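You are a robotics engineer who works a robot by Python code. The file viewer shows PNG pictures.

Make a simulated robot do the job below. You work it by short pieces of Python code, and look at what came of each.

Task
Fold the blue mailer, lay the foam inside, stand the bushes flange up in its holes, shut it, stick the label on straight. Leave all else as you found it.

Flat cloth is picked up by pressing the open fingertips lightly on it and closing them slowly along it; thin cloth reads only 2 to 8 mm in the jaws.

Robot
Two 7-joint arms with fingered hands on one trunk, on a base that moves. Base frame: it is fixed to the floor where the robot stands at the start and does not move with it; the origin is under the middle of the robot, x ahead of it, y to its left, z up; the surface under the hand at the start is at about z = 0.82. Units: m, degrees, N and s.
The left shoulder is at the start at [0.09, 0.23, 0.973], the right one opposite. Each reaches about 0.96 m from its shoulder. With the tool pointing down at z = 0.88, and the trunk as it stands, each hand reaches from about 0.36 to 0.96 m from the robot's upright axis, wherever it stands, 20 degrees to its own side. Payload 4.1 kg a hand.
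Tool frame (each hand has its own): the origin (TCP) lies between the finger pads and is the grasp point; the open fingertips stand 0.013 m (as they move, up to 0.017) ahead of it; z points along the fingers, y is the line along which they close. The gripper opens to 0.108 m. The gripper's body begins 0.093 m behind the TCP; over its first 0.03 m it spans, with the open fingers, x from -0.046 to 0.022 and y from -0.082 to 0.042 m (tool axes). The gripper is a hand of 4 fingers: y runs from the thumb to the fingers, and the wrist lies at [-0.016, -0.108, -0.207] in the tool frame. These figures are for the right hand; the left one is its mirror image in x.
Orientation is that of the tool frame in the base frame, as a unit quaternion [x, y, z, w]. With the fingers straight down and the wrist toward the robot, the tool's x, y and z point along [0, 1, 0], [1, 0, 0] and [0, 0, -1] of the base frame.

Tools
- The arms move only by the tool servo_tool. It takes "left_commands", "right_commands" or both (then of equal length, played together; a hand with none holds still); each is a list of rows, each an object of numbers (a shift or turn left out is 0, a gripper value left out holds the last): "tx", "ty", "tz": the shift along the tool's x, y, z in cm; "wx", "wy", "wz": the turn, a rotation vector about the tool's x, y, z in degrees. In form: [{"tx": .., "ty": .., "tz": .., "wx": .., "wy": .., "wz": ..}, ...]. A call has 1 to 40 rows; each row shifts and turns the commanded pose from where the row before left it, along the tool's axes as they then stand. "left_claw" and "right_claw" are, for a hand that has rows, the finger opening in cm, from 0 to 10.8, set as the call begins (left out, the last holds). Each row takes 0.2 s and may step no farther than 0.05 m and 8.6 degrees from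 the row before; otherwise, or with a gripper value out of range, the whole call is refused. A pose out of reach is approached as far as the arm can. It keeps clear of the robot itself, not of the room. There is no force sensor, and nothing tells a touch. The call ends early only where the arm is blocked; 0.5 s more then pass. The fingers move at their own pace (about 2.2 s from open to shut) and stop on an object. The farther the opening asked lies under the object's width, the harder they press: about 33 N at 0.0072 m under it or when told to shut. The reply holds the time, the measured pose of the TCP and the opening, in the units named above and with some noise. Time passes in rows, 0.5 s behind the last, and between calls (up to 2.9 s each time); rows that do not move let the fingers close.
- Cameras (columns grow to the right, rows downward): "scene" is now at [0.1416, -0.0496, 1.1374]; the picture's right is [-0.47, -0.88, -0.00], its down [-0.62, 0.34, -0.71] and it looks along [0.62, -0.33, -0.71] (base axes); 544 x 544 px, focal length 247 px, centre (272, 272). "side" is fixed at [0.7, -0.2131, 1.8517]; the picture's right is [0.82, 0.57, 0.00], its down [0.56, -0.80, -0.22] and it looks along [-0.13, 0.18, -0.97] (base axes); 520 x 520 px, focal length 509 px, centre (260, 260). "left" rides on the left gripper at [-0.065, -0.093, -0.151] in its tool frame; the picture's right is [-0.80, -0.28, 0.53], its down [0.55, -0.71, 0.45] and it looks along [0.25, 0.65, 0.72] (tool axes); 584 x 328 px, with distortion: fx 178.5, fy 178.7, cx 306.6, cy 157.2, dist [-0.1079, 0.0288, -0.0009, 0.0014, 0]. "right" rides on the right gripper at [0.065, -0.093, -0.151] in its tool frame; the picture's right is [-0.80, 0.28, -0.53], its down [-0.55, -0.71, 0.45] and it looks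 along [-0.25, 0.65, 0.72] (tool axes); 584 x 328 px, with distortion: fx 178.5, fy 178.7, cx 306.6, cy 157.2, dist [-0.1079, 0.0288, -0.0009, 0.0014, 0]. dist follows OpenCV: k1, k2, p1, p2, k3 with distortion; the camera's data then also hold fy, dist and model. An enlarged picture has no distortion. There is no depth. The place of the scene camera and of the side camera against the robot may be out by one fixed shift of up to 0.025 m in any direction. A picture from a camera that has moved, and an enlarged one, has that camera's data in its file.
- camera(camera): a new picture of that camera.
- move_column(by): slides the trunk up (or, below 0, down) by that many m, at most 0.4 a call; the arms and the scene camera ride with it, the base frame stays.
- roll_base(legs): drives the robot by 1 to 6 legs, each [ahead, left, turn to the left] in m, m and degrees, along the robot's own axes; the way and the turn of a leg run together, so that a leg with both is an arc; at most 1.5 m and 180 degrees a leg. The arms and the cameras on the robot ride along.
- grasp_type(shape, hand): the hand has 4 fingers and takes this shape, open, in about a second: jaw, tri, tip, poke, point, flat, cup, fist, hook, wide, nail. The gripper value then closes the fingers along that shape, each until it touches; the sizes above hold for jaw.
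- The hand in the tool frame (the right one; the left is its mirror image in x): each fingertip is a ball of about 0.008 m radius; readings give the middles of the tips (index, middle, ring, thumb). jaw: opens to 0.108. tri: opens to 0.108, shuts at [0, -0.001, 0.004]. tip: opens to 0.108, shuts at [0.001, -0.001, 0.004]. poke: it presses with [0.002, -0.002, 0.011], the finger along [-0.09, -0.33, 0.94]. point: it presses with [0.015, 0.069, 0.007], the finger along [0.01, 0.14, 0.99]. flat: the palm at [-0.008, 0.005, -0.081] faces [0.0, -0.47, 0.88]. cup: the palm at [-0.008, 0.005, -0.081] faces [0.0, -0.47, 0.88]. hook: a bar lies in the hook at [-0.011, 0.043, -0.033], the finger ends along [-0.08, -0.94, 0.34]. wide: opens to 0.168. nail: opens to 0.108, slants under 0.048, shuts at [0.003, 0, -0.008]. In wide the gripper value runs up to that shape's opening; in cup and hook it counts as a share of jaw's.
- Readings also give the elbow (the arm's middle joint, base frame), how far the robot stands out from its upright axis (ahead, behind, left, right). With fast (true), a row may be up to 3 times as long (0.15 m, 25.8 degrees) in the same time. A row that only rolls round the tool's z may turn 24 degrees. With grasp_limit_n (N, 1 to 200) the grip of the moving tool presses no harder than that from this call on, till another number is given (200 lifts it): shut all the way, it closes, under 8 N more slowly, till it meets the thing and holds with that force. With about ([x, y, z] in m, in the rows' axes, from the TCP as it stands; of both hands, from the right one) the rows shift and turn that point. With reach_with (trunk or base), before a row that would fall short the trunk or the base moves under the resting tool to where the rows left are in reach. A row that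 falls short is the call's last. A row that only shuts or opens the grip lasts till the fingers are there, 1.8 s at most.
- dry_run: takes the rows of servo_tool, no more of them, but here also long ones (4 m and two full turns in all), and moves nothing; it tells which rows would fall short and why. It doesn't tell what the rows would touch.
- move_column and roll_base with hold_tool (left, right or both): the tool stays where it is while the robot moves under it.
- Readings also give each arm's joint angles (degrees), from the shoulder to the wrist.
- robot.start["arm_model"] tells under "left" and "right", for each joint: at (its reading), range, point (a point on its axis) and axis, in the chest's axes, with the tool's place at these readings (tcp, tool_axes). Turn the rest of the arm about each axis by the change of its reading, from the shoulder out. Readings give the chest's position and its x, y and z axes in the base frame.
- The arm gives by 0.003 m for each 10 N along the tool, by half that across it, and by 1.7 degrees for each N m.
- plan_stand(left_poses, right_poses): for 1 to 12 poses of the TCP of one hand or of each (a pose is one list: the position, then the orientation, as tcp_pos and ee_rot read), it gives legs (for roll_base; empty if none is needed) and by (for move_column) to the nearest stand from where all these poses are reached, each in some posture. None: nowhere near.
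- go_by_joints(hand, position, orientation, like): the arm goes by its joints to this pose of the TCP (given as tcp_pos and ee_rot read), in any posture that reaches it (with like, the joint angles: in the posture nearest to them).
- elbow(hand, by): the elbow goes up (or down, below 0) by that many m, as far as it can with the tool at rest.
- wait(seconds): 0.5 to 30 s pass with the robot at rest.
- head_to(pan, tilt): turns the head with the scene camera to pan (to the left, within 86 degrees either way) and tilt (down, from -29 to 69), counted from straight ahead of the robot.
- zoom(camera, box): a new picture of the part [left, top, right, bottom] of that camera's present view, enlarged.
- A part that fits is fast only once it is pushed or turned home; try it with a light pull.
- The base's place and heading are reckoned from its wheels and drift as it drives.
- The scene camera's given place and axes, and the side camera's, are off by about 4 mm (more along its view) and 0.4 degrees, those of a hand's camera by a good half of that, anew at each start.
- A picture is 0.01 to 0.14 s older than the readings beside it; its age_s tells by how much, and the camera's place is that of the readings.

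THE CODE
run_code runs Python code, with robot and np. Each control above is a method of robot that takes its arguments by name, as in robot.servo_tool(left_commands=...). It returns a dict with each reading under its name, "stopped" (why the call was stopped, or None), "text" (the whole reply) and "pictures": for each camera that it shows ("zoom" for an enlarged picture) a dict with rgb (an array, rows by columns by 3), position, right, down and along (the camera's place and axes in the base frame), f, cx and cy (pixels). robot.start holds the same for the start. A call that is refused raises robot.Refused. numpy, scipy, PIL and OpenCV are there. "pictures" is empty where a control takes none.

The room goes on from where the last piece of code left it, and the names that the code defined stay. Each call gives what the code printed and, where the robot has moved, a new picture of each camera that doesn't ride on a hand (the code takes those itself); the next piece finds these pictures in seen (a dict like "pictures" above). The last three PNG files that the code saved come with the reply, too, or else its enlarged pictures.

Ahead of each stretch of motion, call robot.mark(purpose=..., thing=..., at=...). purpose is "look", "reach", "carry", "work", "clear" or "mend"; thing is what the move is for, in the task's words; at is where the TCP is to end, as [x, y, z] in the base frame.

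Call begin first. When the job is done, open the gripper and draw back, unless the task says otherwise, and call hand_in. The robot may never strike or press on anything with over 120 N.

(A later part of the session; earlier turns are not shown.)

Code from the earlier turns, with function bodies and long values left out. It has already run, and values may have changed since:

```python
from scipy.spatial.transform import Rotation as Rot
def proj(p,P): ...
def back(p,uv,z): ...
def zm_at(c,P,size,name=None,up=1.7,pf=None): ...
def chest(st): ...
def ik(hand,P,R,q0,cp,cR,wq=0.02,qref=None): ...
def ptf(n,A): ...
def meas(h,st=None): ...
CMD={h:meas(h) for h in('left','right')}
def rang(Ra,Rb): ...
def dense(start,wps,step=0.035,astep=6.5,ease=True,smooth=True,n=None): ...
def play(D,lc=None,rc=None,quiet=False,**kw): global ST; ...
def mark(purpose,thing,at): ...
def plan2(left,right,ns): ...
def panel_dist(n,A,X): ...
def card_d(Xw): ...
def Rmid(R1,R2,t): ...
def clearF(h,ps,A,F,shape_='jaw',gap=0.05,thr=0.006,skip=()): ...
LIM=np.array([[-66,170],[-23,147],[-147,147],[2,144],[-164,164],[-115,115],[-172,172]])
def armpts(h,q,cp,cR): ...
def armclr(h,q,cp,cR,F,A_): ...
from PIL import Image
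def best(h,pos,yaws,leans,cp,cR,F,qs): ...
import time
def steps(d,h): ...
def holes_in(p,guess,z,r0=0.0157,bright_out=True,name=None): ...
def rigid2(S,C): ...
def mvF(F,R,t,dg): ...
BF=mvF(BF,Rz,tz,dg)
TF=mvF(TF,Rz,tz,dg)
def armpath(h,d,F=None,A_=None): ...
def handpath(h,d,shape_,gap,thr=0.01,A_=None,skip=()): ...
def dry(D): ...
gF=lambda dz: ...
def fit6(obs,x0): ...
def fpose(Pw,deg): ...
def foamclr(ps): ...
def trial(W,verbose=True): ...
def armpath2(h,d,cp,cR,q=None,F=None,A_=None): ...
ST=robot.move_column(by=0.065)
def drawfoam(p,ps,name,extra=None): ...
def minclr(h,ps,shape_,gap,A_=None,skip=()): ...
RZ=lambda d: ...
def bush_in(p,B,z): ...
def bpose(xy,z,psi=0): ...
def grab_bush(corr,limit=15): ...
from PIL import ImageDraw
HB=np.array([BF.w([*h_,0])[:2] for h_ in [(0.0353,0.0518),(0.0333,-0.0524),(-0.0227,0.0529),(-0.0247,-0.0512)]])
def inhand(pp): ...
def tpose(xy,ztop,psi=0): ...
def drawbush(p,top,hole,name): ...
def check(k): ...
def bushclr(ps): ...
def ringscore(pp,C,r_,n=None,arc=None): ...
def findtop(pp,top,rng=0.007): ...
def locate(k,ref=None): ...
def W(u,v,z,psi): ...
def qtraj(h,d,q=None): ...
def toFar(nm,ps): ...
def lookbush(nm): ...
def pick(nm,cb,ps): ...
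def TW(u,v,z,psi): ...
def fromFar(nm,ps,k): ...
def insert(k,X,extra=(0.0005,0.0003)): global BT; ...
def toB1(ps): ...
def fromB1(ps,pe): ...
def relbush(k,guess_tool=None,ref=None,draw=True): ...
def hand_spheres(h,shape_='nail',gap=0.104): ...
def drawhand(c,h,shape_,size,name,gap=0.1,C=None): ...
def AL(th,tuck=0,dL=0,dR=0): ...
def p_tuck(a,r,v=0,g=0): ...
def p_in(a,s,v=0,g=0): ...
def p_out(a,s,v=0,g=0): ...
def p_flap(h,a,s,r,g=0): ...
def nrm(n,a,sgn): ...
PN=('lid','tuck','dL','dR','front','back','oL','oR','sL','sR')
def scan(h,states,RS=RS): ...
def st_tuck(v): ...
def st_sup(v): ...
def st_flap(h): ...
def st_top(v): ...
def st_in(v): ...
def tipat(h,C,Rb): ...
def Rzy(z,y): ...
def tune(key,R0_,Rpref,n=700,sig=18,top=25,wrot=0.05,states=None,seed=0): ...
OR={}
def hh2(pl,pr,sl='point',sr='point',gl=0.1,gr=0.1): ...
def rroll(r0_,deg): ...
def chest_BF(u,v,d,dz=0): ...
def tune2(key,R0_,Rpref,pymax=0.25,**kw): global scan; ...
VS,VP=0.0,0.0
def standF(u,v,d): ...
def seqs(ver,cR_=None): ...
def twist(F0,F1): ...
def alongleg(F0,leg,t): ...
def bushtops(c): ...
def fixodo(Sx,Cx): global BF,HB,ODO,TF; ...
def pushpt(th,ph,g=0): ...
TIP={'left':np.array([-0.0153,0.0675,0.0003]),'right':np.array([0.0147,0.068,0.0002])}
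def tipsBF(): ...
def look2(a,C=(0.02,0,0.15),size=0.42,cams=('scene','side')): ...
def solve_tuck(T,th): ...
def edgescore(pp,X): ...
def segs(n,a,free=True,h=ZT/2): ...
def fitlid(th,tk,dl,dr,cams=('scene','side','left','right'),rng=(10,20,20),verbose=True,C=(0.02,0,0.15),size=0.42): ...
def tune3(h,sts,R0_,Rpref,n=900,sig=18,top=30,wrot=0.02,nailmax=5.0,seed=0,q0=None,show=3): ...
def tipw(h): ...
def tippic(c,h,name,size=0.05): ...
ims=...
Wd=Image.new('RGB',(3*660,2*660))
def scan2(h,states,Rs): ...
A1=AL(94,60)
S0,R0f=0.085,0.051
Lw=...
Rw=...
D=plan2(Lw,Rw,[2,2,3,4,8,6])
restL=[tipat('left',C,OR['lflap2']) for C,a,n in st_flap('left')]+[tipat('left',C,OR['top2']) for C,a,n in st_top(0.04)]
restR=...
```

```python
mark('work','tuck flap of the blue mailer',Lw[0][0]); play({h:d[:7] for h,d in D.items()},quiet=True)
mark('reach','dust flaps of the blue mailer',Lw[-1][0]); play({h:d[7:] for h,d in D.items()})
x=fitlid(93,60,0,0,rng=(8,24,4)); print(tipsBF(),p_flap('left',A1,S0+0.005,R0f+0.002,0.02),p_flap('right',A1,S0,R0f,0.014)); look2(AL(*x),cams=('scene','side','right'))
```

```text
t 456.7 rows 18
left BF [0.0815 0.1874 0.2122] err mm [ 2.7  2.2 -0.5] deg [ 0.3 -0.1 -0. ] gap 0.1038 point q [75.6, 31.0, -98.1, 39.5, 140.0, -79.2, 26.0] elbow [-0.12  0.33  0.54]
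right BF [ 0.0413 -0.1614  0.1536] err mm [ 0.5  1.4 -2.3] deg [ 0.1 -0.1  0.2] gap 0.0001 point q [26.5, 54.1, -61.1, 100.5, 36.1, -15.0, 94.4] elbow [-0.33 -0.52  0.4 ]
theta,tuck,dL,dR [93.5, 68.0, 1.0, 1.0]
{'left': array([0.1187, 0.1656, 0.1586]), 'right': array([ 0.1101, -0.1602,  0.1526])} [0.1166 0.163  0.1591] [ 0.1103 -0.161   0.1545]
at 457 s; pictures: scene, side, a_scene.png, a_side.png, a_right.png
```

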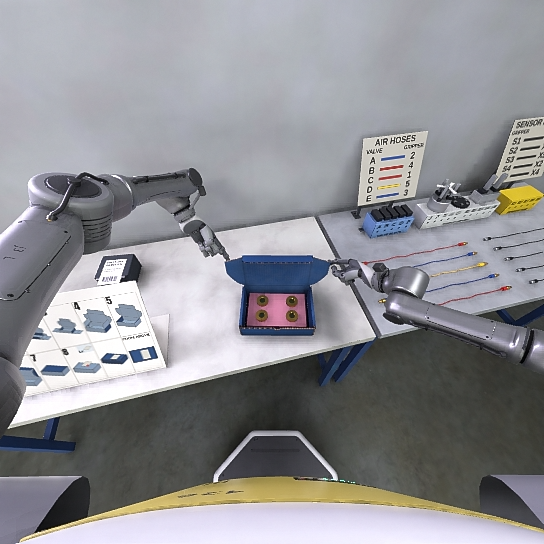

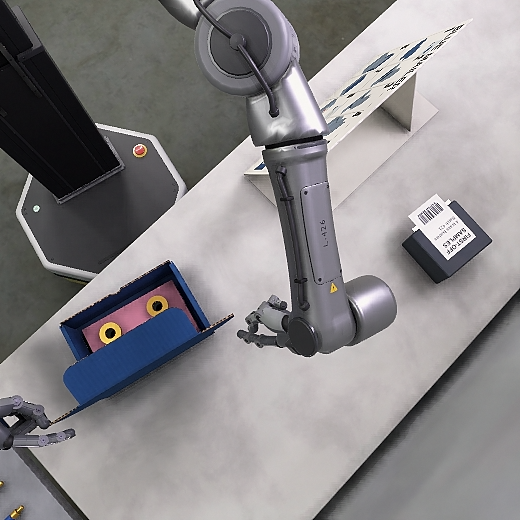

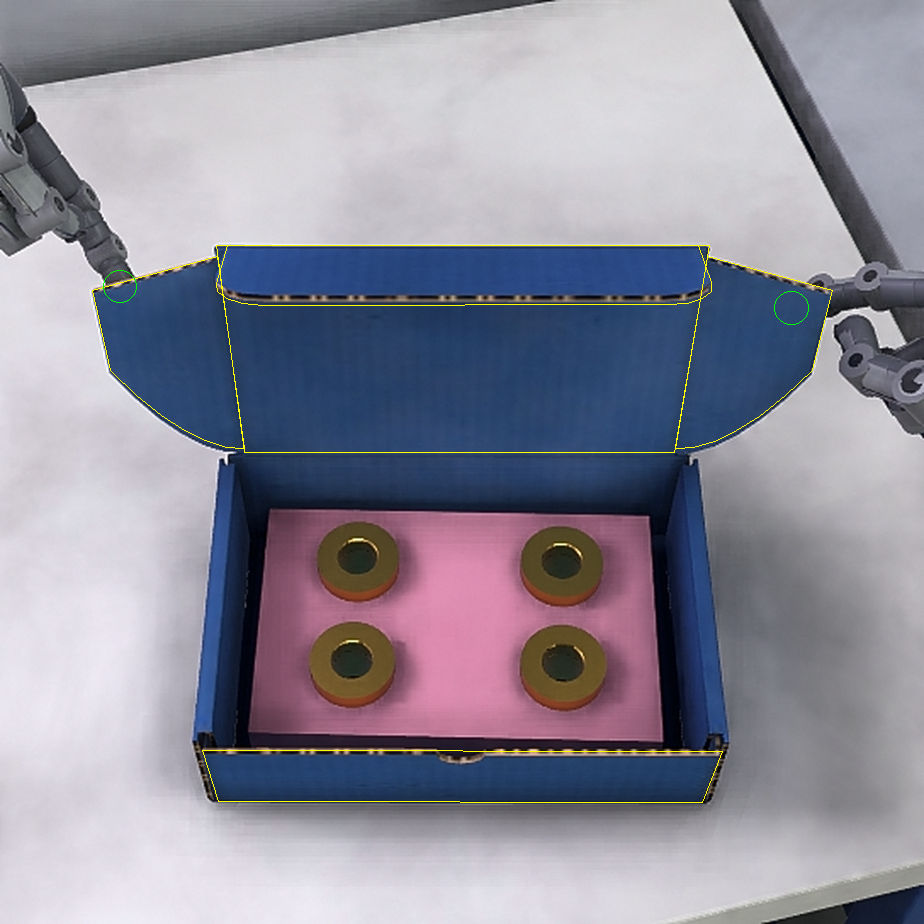

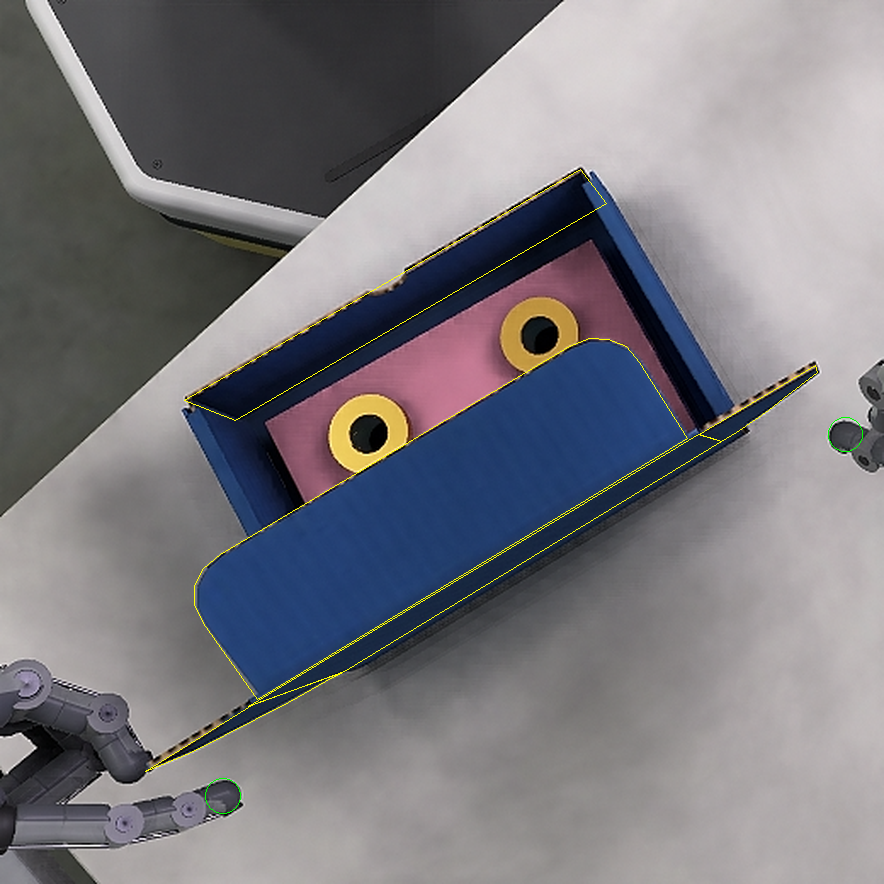

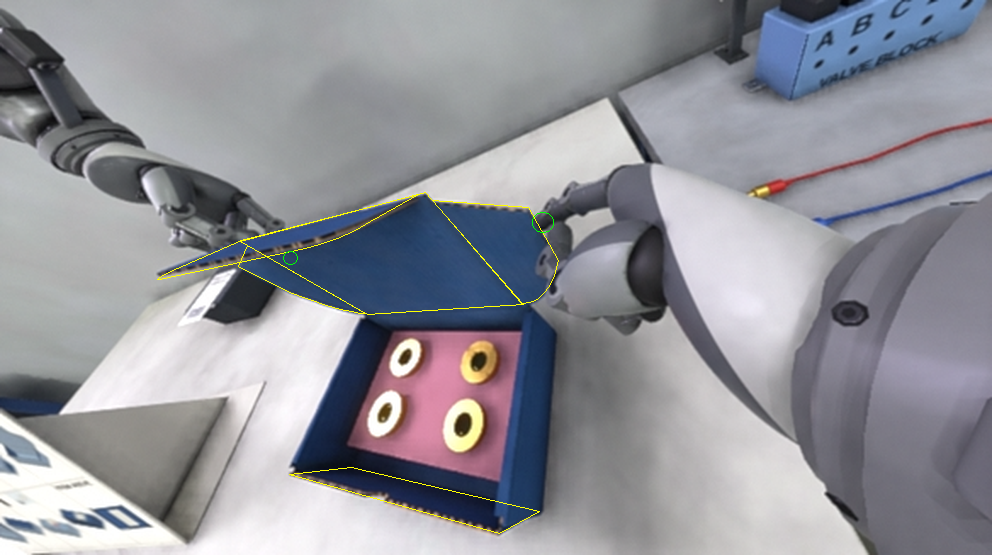

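```python
TK=66
def fl(h,th,ph,s,r,g=0): return tipat(h,p_flap(h,AL(th,TK,ph,ph),s,r,g),OR[h[0]+'flap2'])
Rw=[fl('right',93.5,0,.085,.051),fl('right',87,10,.086,.05),fl('right',83,27,.088,.048),fl('right',82,48,.092,.045),fl('right',82,70,.097,.042)]
D=plan2(None,Rw,[2,2,2,2,2]); print(steps(D['right'],'right'),dry(D))
mark('work','dust flaps of the blue mailer',fl('right',33,95,.1,.04)[0]); play(D)
x=fitlid(84,TK,0,62,rng=(10,4,20)); look2(AL(*x),cams=('scene','side','right'))
def onflap(h,x):
    n='dL' if h=='left' else 'dR'; R_,t=ptf(n,AL(*x)); q=(tipsBF()[h]-t)@R_; return dict(s=round(q[0]-0.1455,4),r=round(abs(q[1])-0.11,4),gap=round(-q[2]-0.008,4))
print(onflap('right',x),onflap('left',x))
```

```text
(np.float64(0.0104), np.float64(0.0)) every row is in reach
t 459.1 rows 10
right BF [-0.0378 -0.1352  0.1621] err mm [ 1.   1.1 -1.8] deg [-0.2 -0.   0.3] gap 0.0001 point q [13.6, 53.0, -53.6, 113.2, 21.7, -23.2, 100.0] elbow [-0.39 -0.52  0.37]
theta,tuck,dL,dR [75.0, 68.0, -11.0, 43.0]
{'s': np.float64(0.0996), 'r': np.float64(0.0338), 'gap': np.float64(-0.0117)} {'s': np.float64(0.0741), 'r': np.float64(0.0658), 'gap': np.float64(0.0379)}
at 459 s; pictures: scene, side, a_scene.png, a_side.png, a_right.png
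```

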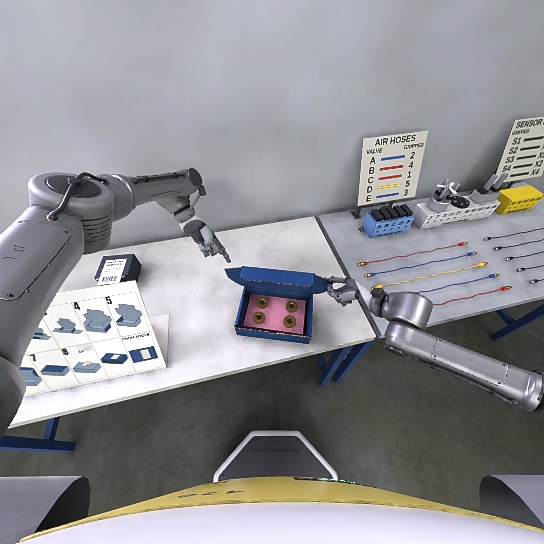

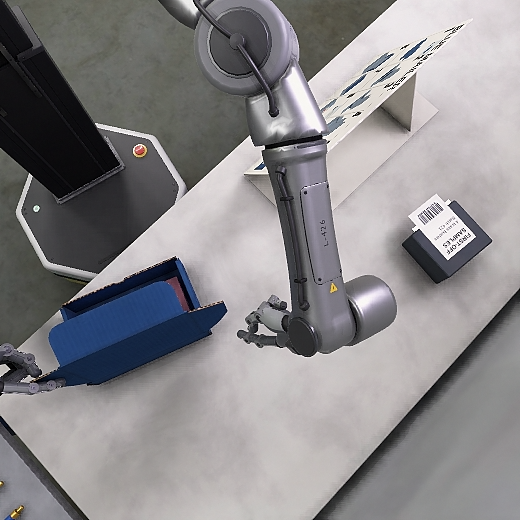

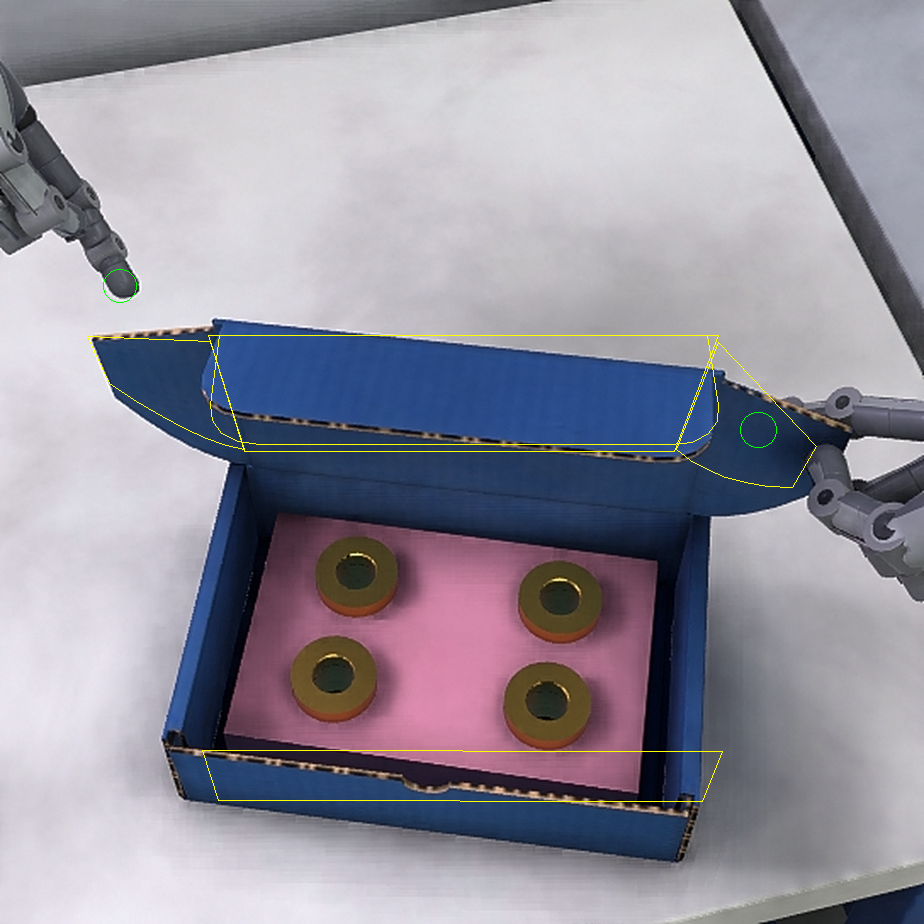

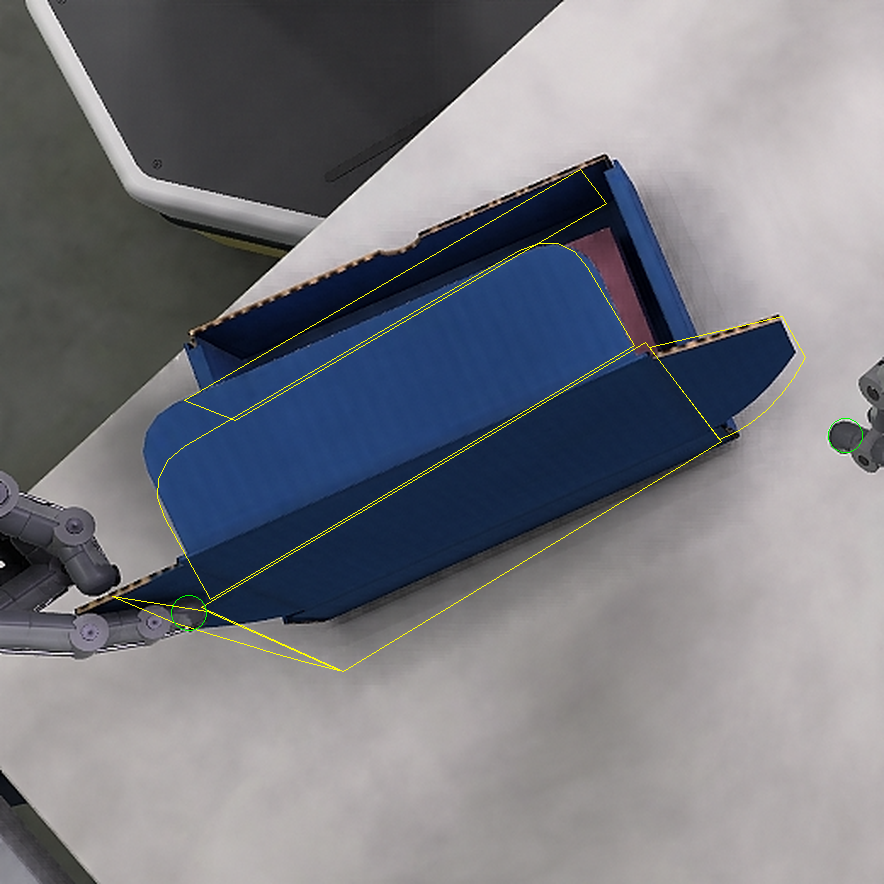

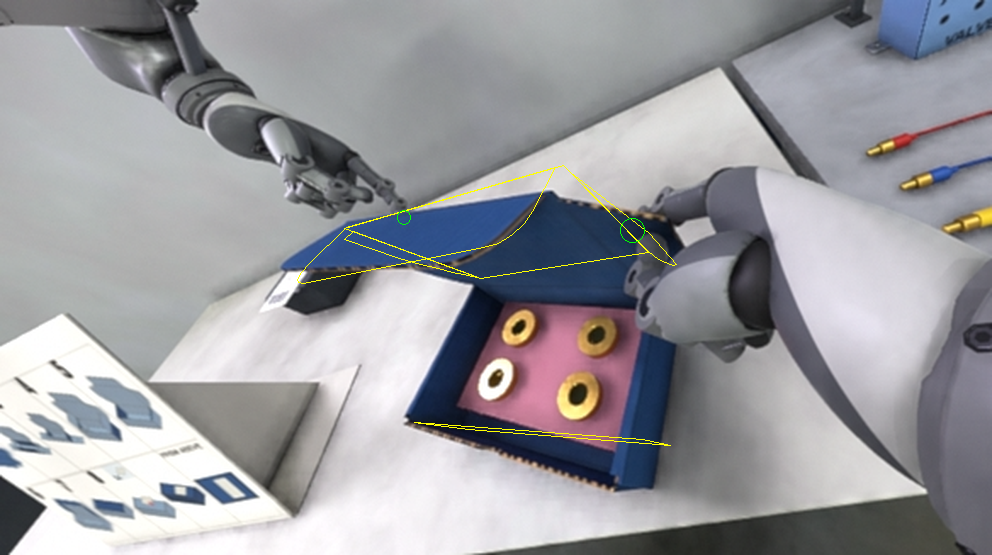

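```python
def boxfrombushes(guess=None):
    """update BF from the flanges seen by the scene camera"""
    global BF,HB
    pp=zm_at('scene',BF.w([0.0,0,0.04]),0.26); G_=HB if guess is None else guess
    C=np.array([findtop(pp,np.array([*h_,0.82+0.0427]),0.008)[1][:2] for h_ in G_]); Rz,tz,dg=rigid2(HB,C); print('moved',round(dg,1),(BF.R.T@np.array([*(C-HB).mean(0),0])*1000).round(1),'res',np.abs(HB@Rz[:2,:2].T+tz[:2]-C).max().round(4))
    BF=mvF(BF,Rz,tz,dg); HB=HB@Rz[:2,:2].T+tz[:2]
pp=zm_at('scene',BF.w([0.02,0,0.15]),0.42)
Gs=back(pp,np.array([(356,571),(560,596),(333,675),(547,702)])/1.7,0.82+0.0427)[:,:2]
boxfrombushes(Gs); print(TF.l(BF.o),BF.deg-TF.deg,[TF.l(BF.w([-0.08,v,0])).round(3) for v in(-0.12,0.12)])
x=fitlid(76,TK,0,12,rng=(10,4,14)); look2(AL(*x),cams=('scene','side','left')); print(onflap('right',x),onflap('left',x))
P,R=meas('right'); print(BF.l(P+R@np.array(ST['right_fingertips'][3])),clearF('right',meas('right'),AL(*x),BF,'point',0.1,0.006))
```

```text
moved -7.0 [-14.7   4.8   0. ] res 0.0006
[-0.0368 -0.0163  0.    ] -20.830565868971753 [array([-0.154, -0.1  ,  0.   ]), array([-0.069,  0.124,  0.   ])]
theta,tuck,dL,dR [78.0, 63.0, 5.5, 13.5]
{'s': np.float64(0.0917), 'r': np.float64(0.0217), 'gap': np.float64(-0.0036)} {'s': np.float64(0.0784), 'r': np.float64(0.0599), 'gap': np.float64(0.0458)}
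[ 0.0337 -0.1587  0.1804] [('index', 'dR', 2), ('thumb', 'dR', 1), ('tipball', 'dR', -1)]
at 459 s; pictures: a_scene.png, a_side.png, a_left.png
```

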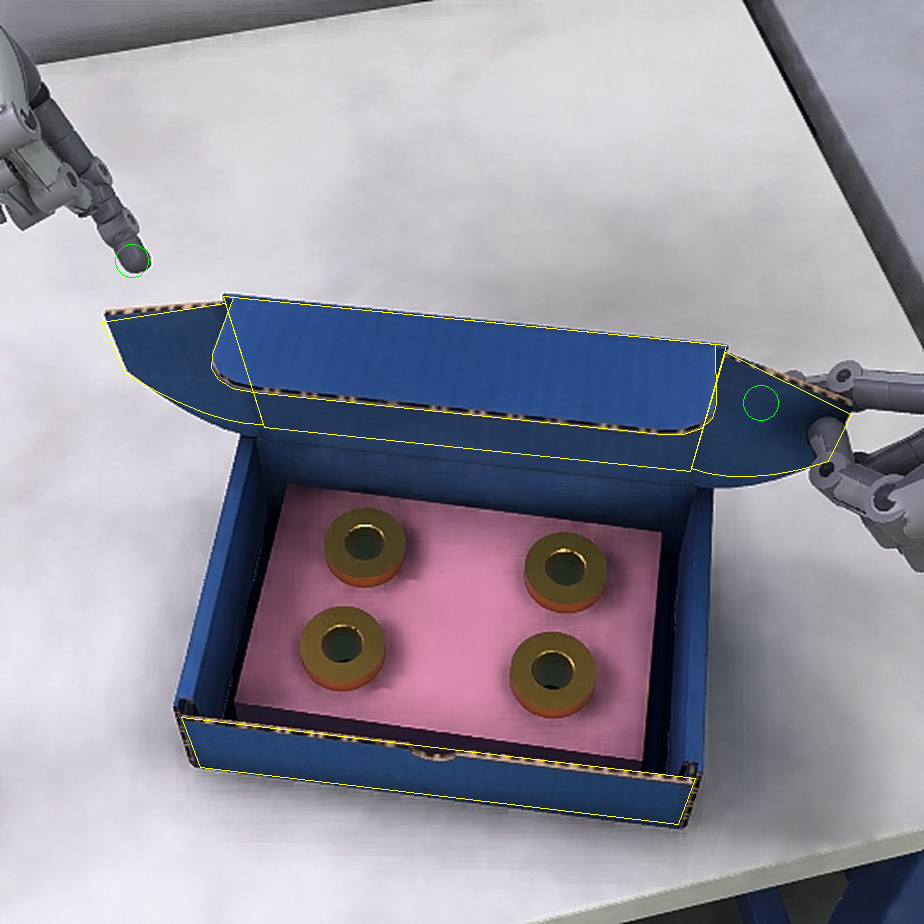

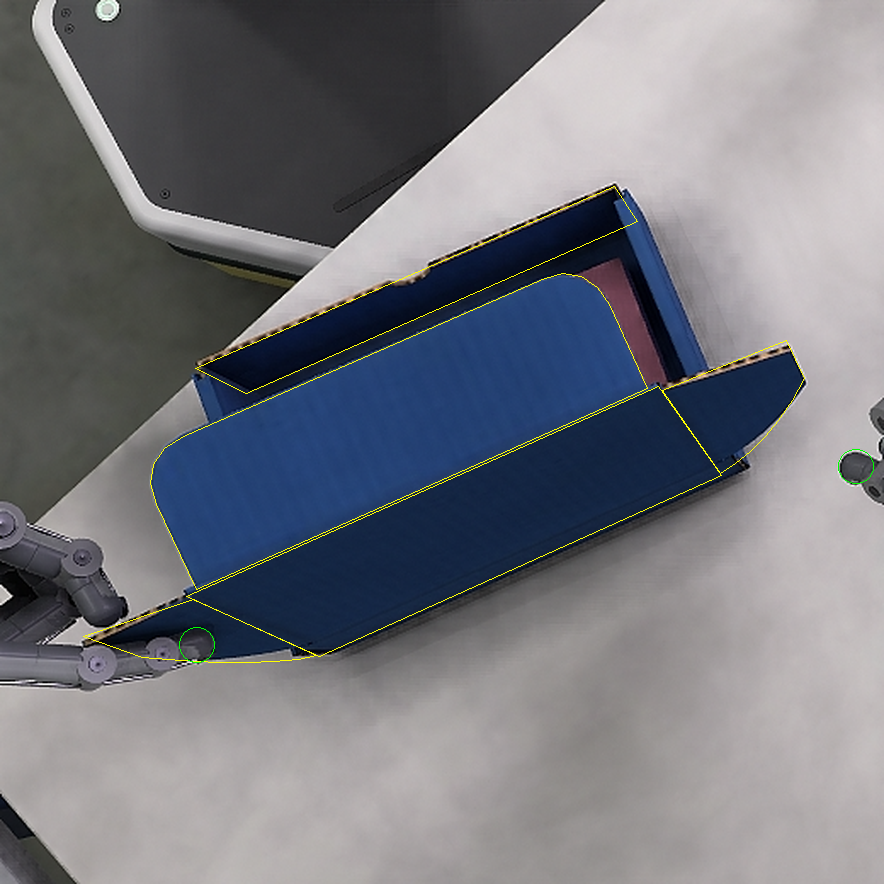

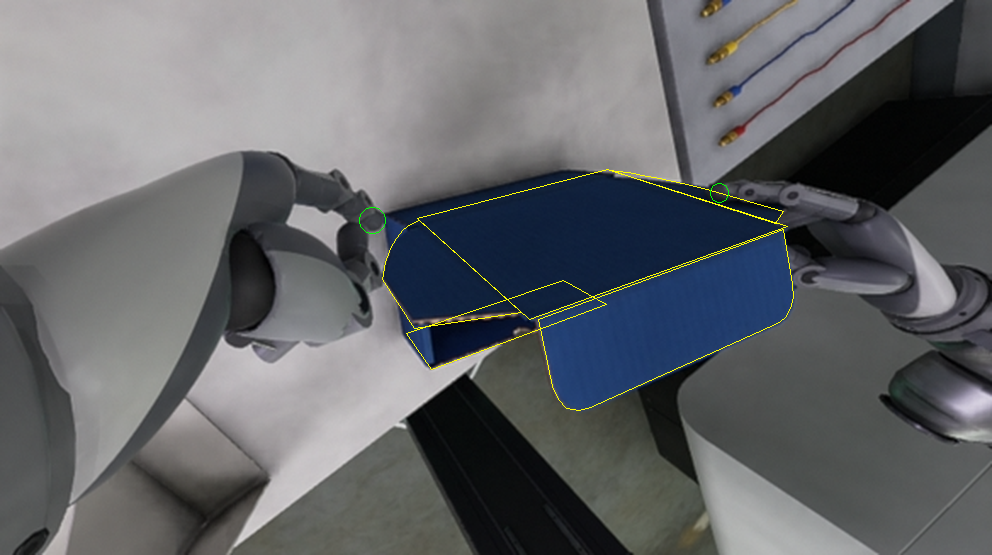

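```python
RS2=Rot.random(9000,random_state=2).as_matrix(); RS2=RS2[RS2[:,2,2]<0.15]
def fastscan(h,states,Rs,thr=0.007,cardmin=0.05,pzmin=-0.05,skipthumb=False):
    S=hand_spheres(h,'point'); idx=S['index']; S=np.vstack([v[::2] if k_ in('palm',) else v for k_,v in S.items() if k_ not in('tipball','index')]+[idx[3:]]+[np.array([[-0.016 if h=='right' else 0.016,-0.128,-0.25,0.06]])])
    keep=np.arange(len(Rs)); cl=np.full(len(Rs),1.)
    for C,a,n in states: keep=keep[np.einsum('nj,j->n',Rs[keep][:,:,2],n)>pzmin]
    for C,a,n in states:
        if not len(keep): break
        X=C+np.einsum('nij,kj->nki',Rs[keep],S[:,:3]-TIP[h]); Xf=X.reshape(-1,3); d=Xf[:,2].copy(); near=(np.abs(Xf[:,0])<0.2)&(np.abs(Xf[:,1])<0.25)&(Xf[:,2]<0.35)
        for pn in PN: d[near]=np.minimum(d[near],panel_dist(pn,a,Xf[near]))
        c=(d.reshape(X.shape[:2])-S[:,3]).min(1); cd=(card_d(BF.w(Xf)).reshape(X.shape[:2])-S[:,3]).min(1); cl[keep]=np.minimum(cl[keep],c); keep=keep[(c>thr)&(cd>cardmin)]
    return keep,cl[keep]
def stf(h,L):
    n='dL' if h=='left' else 'dR'; out=[]
    for th,dl,dr,s,r in L: a=AL(th,TK,dl,dr); out.append((p_flap(h,a,s,r),a,nrm(n,a,1)))
    return out
def sts_(L,s,v): return [(p_in(AL(th,TK,dl,dr),s,v),AL(th,TK,dl,dr),nrm('lid',AL(th,TK,dl,dr),-1)) for th,dl,dr in L]
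KG={'L1':('left',stf('left',[(90,0,0,.1,.051),(88,40,0,.1,.043)])),'L2':('left',stf('left',[(88,80,0,.1,.04),(93,128,0,.1,.043)])),'L3':('left',sts_([(88,64,0),(88,64,80)],0.09,-0.098)),
    'L4':('left',stf('left',[(88,64,64,.105,.042),(70,96,96,.105,.04),(42,96,96,.105,.04)])),'L5':('left',[(p_tuck(a,r,0.03),a,nrm('tuck',a,1)) for a,r in[(AL(33,66,90,90),0.044),(AL(28,108,90,90),0.038),(AL(19,104,90,90),0.03)]]),
    'R1':('right',sts_([(88,0,0),(88,80,0)],0.09,0.098)),'R2':('right',stf('right',[(90,64,0,.1,.051),(88,64,20,.1,.04),(88,64,45,.1,.04)])),'R3':('right',stf('right',[(88,64,80,.1,.04),(93,64,128,.1,.043)]))}
t0=time.time(); CAND={}
for k_,(h,sts) in KG.items():
    CAND[k_]=fastscan(h,sts,RS2); print(k_,len(CAND[k_][0]),round(time.time()-t0))
```

```text
L1 1157 1
L2 431 2
L3 149 3
L4 425 5
L5 1059 7
R1 162 8
R2 1132 9
R3 886 10
at 459 s; pictures: none, as the robot has not moved
```

```python
cp,cR=chest(ST)
def beam(h,keys,start=None,nb=3,nc=12):
    B=[start or (0,CMD[h],np.array(ST[h+'_joint angles']),[])]
    for k_ in keys:
        ids,cl=CAND[k_]; sts=KG[k_][1]; NB=[]
        for cost,ps,q0,hist in B:
            Rb=BF.R.T@ps[1]; rot=np.degrees(np.arccos(np.clip((np.einsum('nij,ij->n',RS2[ids],Rb)-1)/2,-1,1))); sc=rot-np.minimum(cl,0.014)*2500; o=np.argsort(sc); pick_=[]
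            for i in o:
                if all(rang(RS2[ids[i]],RS2[ids[j]])>16 for j in pick_): pick_.append(i)
                if len(pick_)>=nc: break
            for i in pick_:
                R_=RS2[ids[i]]; d=dense(ps,[tipat(h,sts[0][0],R_)],step=0.1,astep=22,ease=False)+[tipat(h,sts[-1][0],R_)]; q=q0; tr=0;mg=99;E=0
                for P,R in d: q1,e1,e2=ik(h,P,R,q,cp,cR); tr+=np.abs(q1-q).sum(); q=q1; E=max(E,e1,e2); mg=min(mg,np.minimum(q-LIM[:,0],LIM[:,1]-q).min())
                cc,lc=armclr(h,q,cp,cR,BF,sts[-1][1]); c=cost+tr*0.3+rot[i]*0.5+max(0,14-mg)*6+E*20+max(0,50-cc)*3+max(0,25-lc)*3+max(0,0.014-cl[i])*3000
                NB.append((c,d[-1],q,hist+[(k_,R_,round(rot[i]),round(cl[i]*1000),round(mg),cc,lc,q.round(0).astype(int).tolist())]))
        NB.sort(key=lambda x:x[0]); B=NB[:nb]
    for o in B[0][3]: print(o[0],'z',o[1][:,2].round(2),'y',o[1][:,1].round(2),'rot,clr,margin,card,lid,q',o[2:]); OR[o[0]]=o[1]
    return B[0]
t0=time.time(); bl=beam('left',['L1','L2','L3','L4','L5']); print(time.time()-t0)
```

```text
L1 z [-0.81 -0.42 -0.41] y [ 0.5  -0.14 -0.86] rot,clr,margin,card,lid,q (10, 15, 26, 163, 147, [80, 39, -103, 64, 138, -70, 29])
L2 z [-0.64 -0.62 -0.44] y [ 0.72 -0.3  -0.63] rot,clr,margin,card,lid,q (23, 9, 22, 98, 115, [73, 49, -98, 84, 141, -44, 21])
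L3 z [ 0.19 -0.97 -0.16] y [ 0.94  0.22 -0.24] rot,clr,margin,card,lid,q (58, 12, 15, 121, 78, [50, 30, -89, 99, 141, 35, 17])
L4 z [ 0.2  -0.88 -0.44] y [ 0.95  0.29 -0.14] rot,clr,margin,card,lid,q (18, 16, 21, 73, 123, [44, 56, -98, 114, 132, 36, 11])
L5 z [ 0.2  -0.88 -0.44] y [ 0.95  0.29 -0.14] rot,clr,margin,card,lid,q (0, 14, 19, 157, 139, [41, 46, -100, 116, 137, 47, 1])
28.106393575668335
at 459 s; pictures: none, as the robot has not moved
```

```python
t0=time.time(); br=beam('right',['R1','R2','R3'],nb=4,nc=14); print(time.time()-t0)
```

```text
R1 z [ 0.17  0.83 -0.54] y [ 0.96 -0.26 -0.1 ] rot,clr,margin,card,lid,q (18, 11, 28, 311, 65, [10, 5, -49, 93, -22, -42, 112])
R2 z [-0.12  0.94 -0.3 ] y [0.99 0.15 0.05] rot,clr,margin,card,lid,q (29, 13, 45, 617, 147, [7, 47, -49, 91, -2, 20, 113])
R3 z [-0.12  0.94 -0.3 ] y [0.99 0.15 0.05] rot,clr,margin,card,lid,q (0, 29, 50, 563, 161, [7, 42, -50, 94, -4, 13, 112])
23.232890605926514
at 459 s; pictures: none, as the robot has not moved
```

```python
def T_(h,C,k_): return tipat(h,C,OR[k_] if isinstance(k_,str) else k_)
Rr0=BF.R.T@CMD['right'][1]; Rl0=BF.R.T@CMD['left'][1]; A2=AL(91,TK,0,3)
Rw=[T_('right',p_flap('right',AL(85,TK,0,5),.092,.04,0.001),Rr0),T_('right',p_flap('right',AL(91,TK,0,0),.092,.066,0.003),Rr0),T_('right',[0.07,-0.196,0.17],Rmid(Rr0,OR['R1'],0.2)),T_('right',[0.02,-0.15,0.178],Rmid(Rr0,OR['R1'],0.6)),T_('right',[0.025,0.0,0.172],'R1'),T_('right',[0.045,0.08,0.164],'R1'),T_('right',p_in(AL(87),0.09,0.098),'R1')]
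Lw=[CMD['left']]*5+[T_('left',p_flap('left',AL(91),.1,.052,0.02),Rmid(Rl0,OR['L1'],0.7)),T_('left',p_flap('left',AL(91),.1,.051,0.012),'L1')]
D=plan2(Lw,Rw,[2,2,2,2,4,3,2])
for h in D: print(h,armpath(h,D[h],A_=A2),handpath(h,D[h][3:],'point',0.1,0.0095,A2))
print(min(hh2(a,b) for a,b in zip(D['left'],D['right'])),dry(D))
```

```text
left {'card': 165, 'lid': 146, 'margin': (24, 5), 'err': np.float64(0.0), 'q': [77.0, 29.0, -99.0, 39.0, 137.0, -82.0, 21.0], 'steps': (np.float64(0.0064), np.float64(2.3)), 'n': 17} ([], 198)
right {'card': 310, 'lid': 75, 'margin': (23, 4), 'err': np.float64(0.0), 'q': [8.0, 3.0, -46.0, 94.0, -21.0, -41.0, 107.0], 'steps': (np.float64(0.0452), np.float64(3.6)), 'n': 17} ([(0, [('tipball', 'dR', 9)]), (1, [('tipball', 'dR', 9)]), (13, [('index', 'lid', 9), ('tipball', 'lid', 5)])], 265)
61 every row is in reach
at 459 s; pictures: scene, side
```

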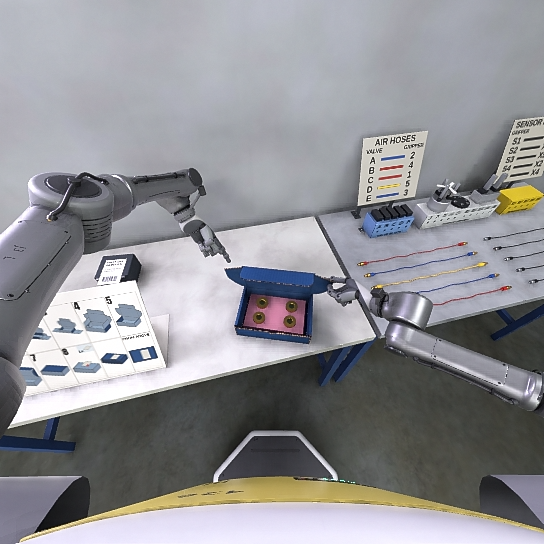

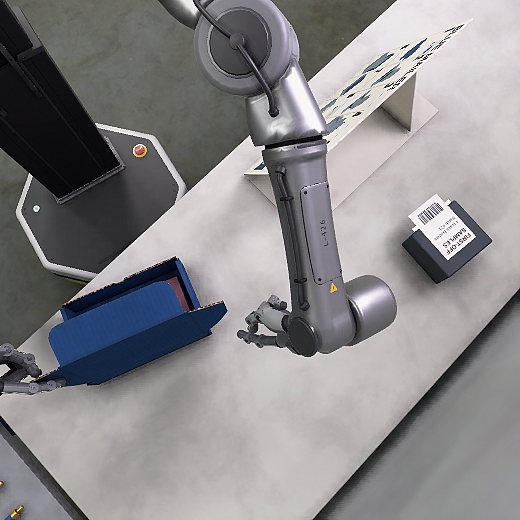

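```python
import inspect
print(dry(D), steps(D['left'],'left'), steps(D['right'],'right'))
print([hh2(a,b) for a,b in zip(D['left'],D['right'])])
for h in D: print(h,[BF.l(p[0]+p[1]@TIP[h]).round(3).tolist() for p in D[h]])
x=fitlid(80,66,0,10); print(onflap('left',x),onflap('right',x)); look2(AL(*x))
```

```text
every row is in reach (np.float64(0.0064), np.float64(2.3)) (np.float64(0.0452), np.float64(3.6))
[303, 312, 326, 336, 345, 358, 347, 323, 294, 255, 215, 181, 147, 116, 93, 76, 61]
left [[0.111, 0.173, 0.159], [0.111, 0.173, 0.159], [0.111, 0.173, 0.159], [0.111, 0.173, 0.159], [0.111, 0.173, 0.159], [0.111, 0.173, 0.159], [0.111, 0.173, 0.159], [0.111, 0.173, 0.159], [0.111, 0.173, 0.159], [0.111, 0.173, 0.159], [0.111, 0.173, 0.159], [0.111, 0.173, 0.159], [0.111, 0.17, 0.162], [0.112, 0.165, 0.168], [0.112, 0.162, 0.171], [0.109, 0.161, 0.171], [0.104, 0.161, 0.171]]
right [[0.072, -0.141, 0.163], [0.08, -0.151, 0.164], [0.089, -0.166, 0.163], [0.095, -0.176, 0.163], [0.085, -0.185, 0.166], [0.07, -0.196, 0.17], [0.047, -0.182, 0.175], [0.02, -0.15, 0.178], [0.01, -0.116, 0.178], [0.011, -0.076, 0.176], [0.018, -0.035, 0.174], [0.025, -0.0, 0.172], [0.03, 0.032, 0.169], [0.036, 0.061, 0.166], [0.045, 0.08, 0.164], [0.056, 0.09, 0.162], [0.067, 0.098, 0.161]]
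theta,tuck,dL,dR [78.0, 63.0, 6.0, 13.0]
{'s': np.float64(0.0784), 'r': np.float64(0.0595), 'gap': np.float64(0.0463)} {'s': np.float64(0.0917), 'r': np.float64(0.0218), 'gap': np.float64(-0.0038)}
at 459 s; pictures: scene, side, a_scene.png, a_side.png
```

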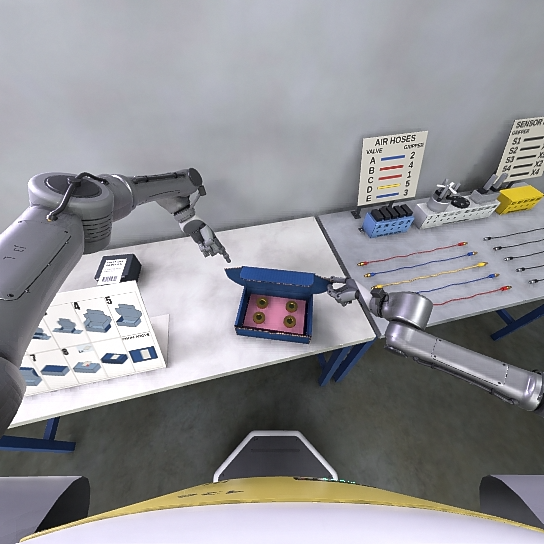

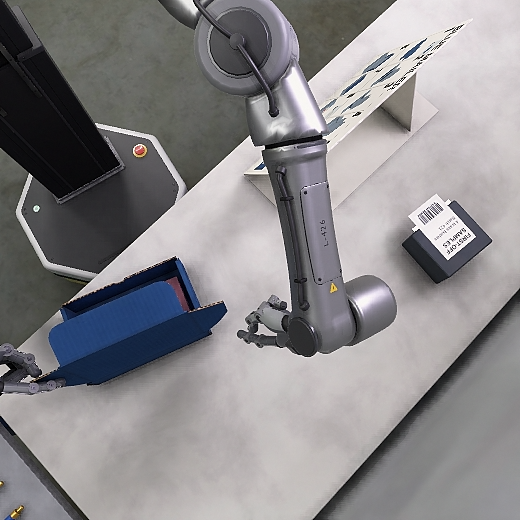

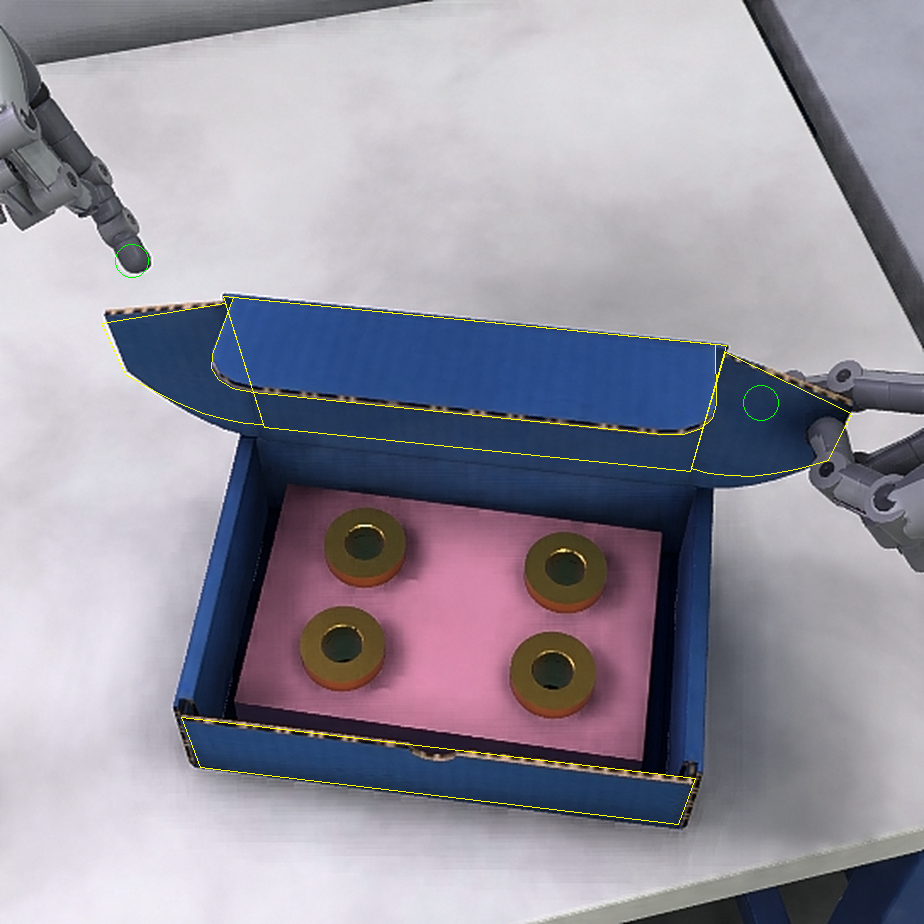

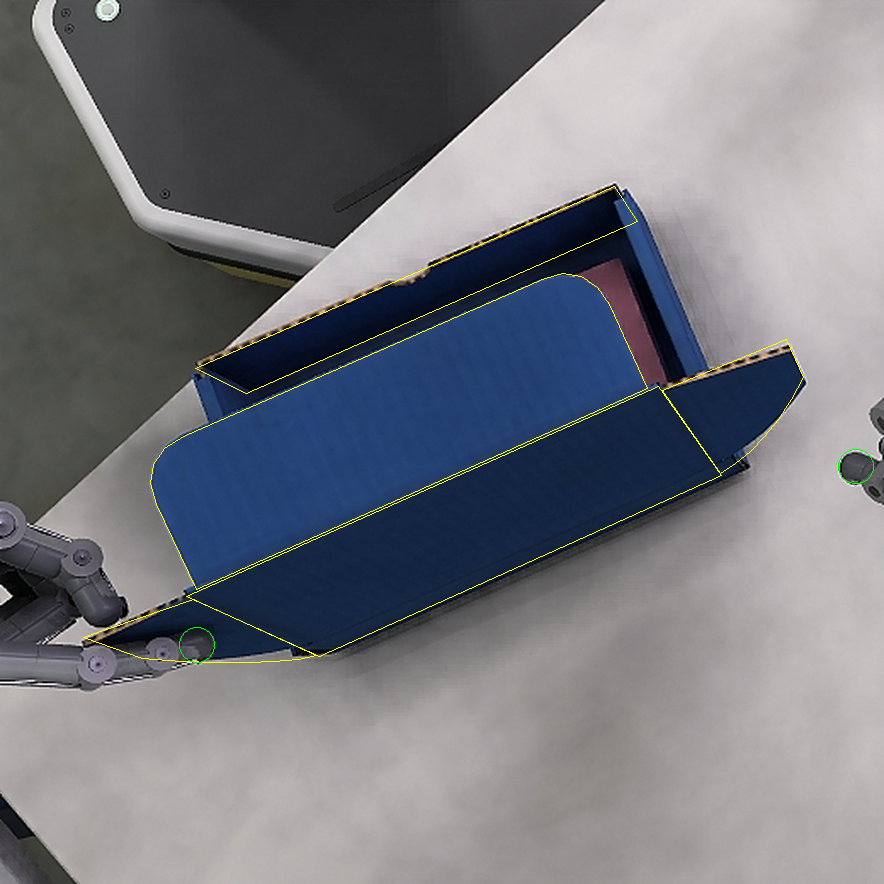

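```python
print(handpath('right',D['right'][5:],'point',0.1,0.006,AL(91,66,0,5)))
mark('mend','mailer lid: back it to fold the left dust flap',D['right'][-1][0]); play(D)
x=fitlid(88,66,3,5); print(onflap('left',x), tipsBF()); look2(AL(*x),cams=('scene','side','right'))
```

```text
([(11, [('tipball', 'lid', 5)])], 265)
t 463.7 rows 17
left BF [0.0669 0.187  0.2242] err mm [0.8 2.8 0.3] deg [ 0.2 -0.1 -0. ] gap 0.1038 point q [77.4, 29.4, -98.2, 40.1, 136.9, -82.2, 21.0] elbow [-0.13  0.3   0.55]
right BF [-0.0009  0.1075  0.1528] err mm [ 0.7 -0.7 -2.8] deg [ 0.  -0.3 -0. ] gap 0.0001 point q [10.1, 6.1, -50.0, 93.6, -22.8, -42.4, 113.6] elbow [-0.36 -0.3   0.23]
theta,tuck,dL,dR [88.5, 61.0, 4.0, 7.0]
{'s': np.float64(0.0992), 'r': np.float64(0.0522), 'gap': np.float64(0.0204)} {'left': array([0.1045, 0.1643, 0.1713]), 'right': array([0.0659, 0.0979, 0.1577])}
at 464 s; pictures: scene, side, a_scene.png, a_side.png, a_right.png
```

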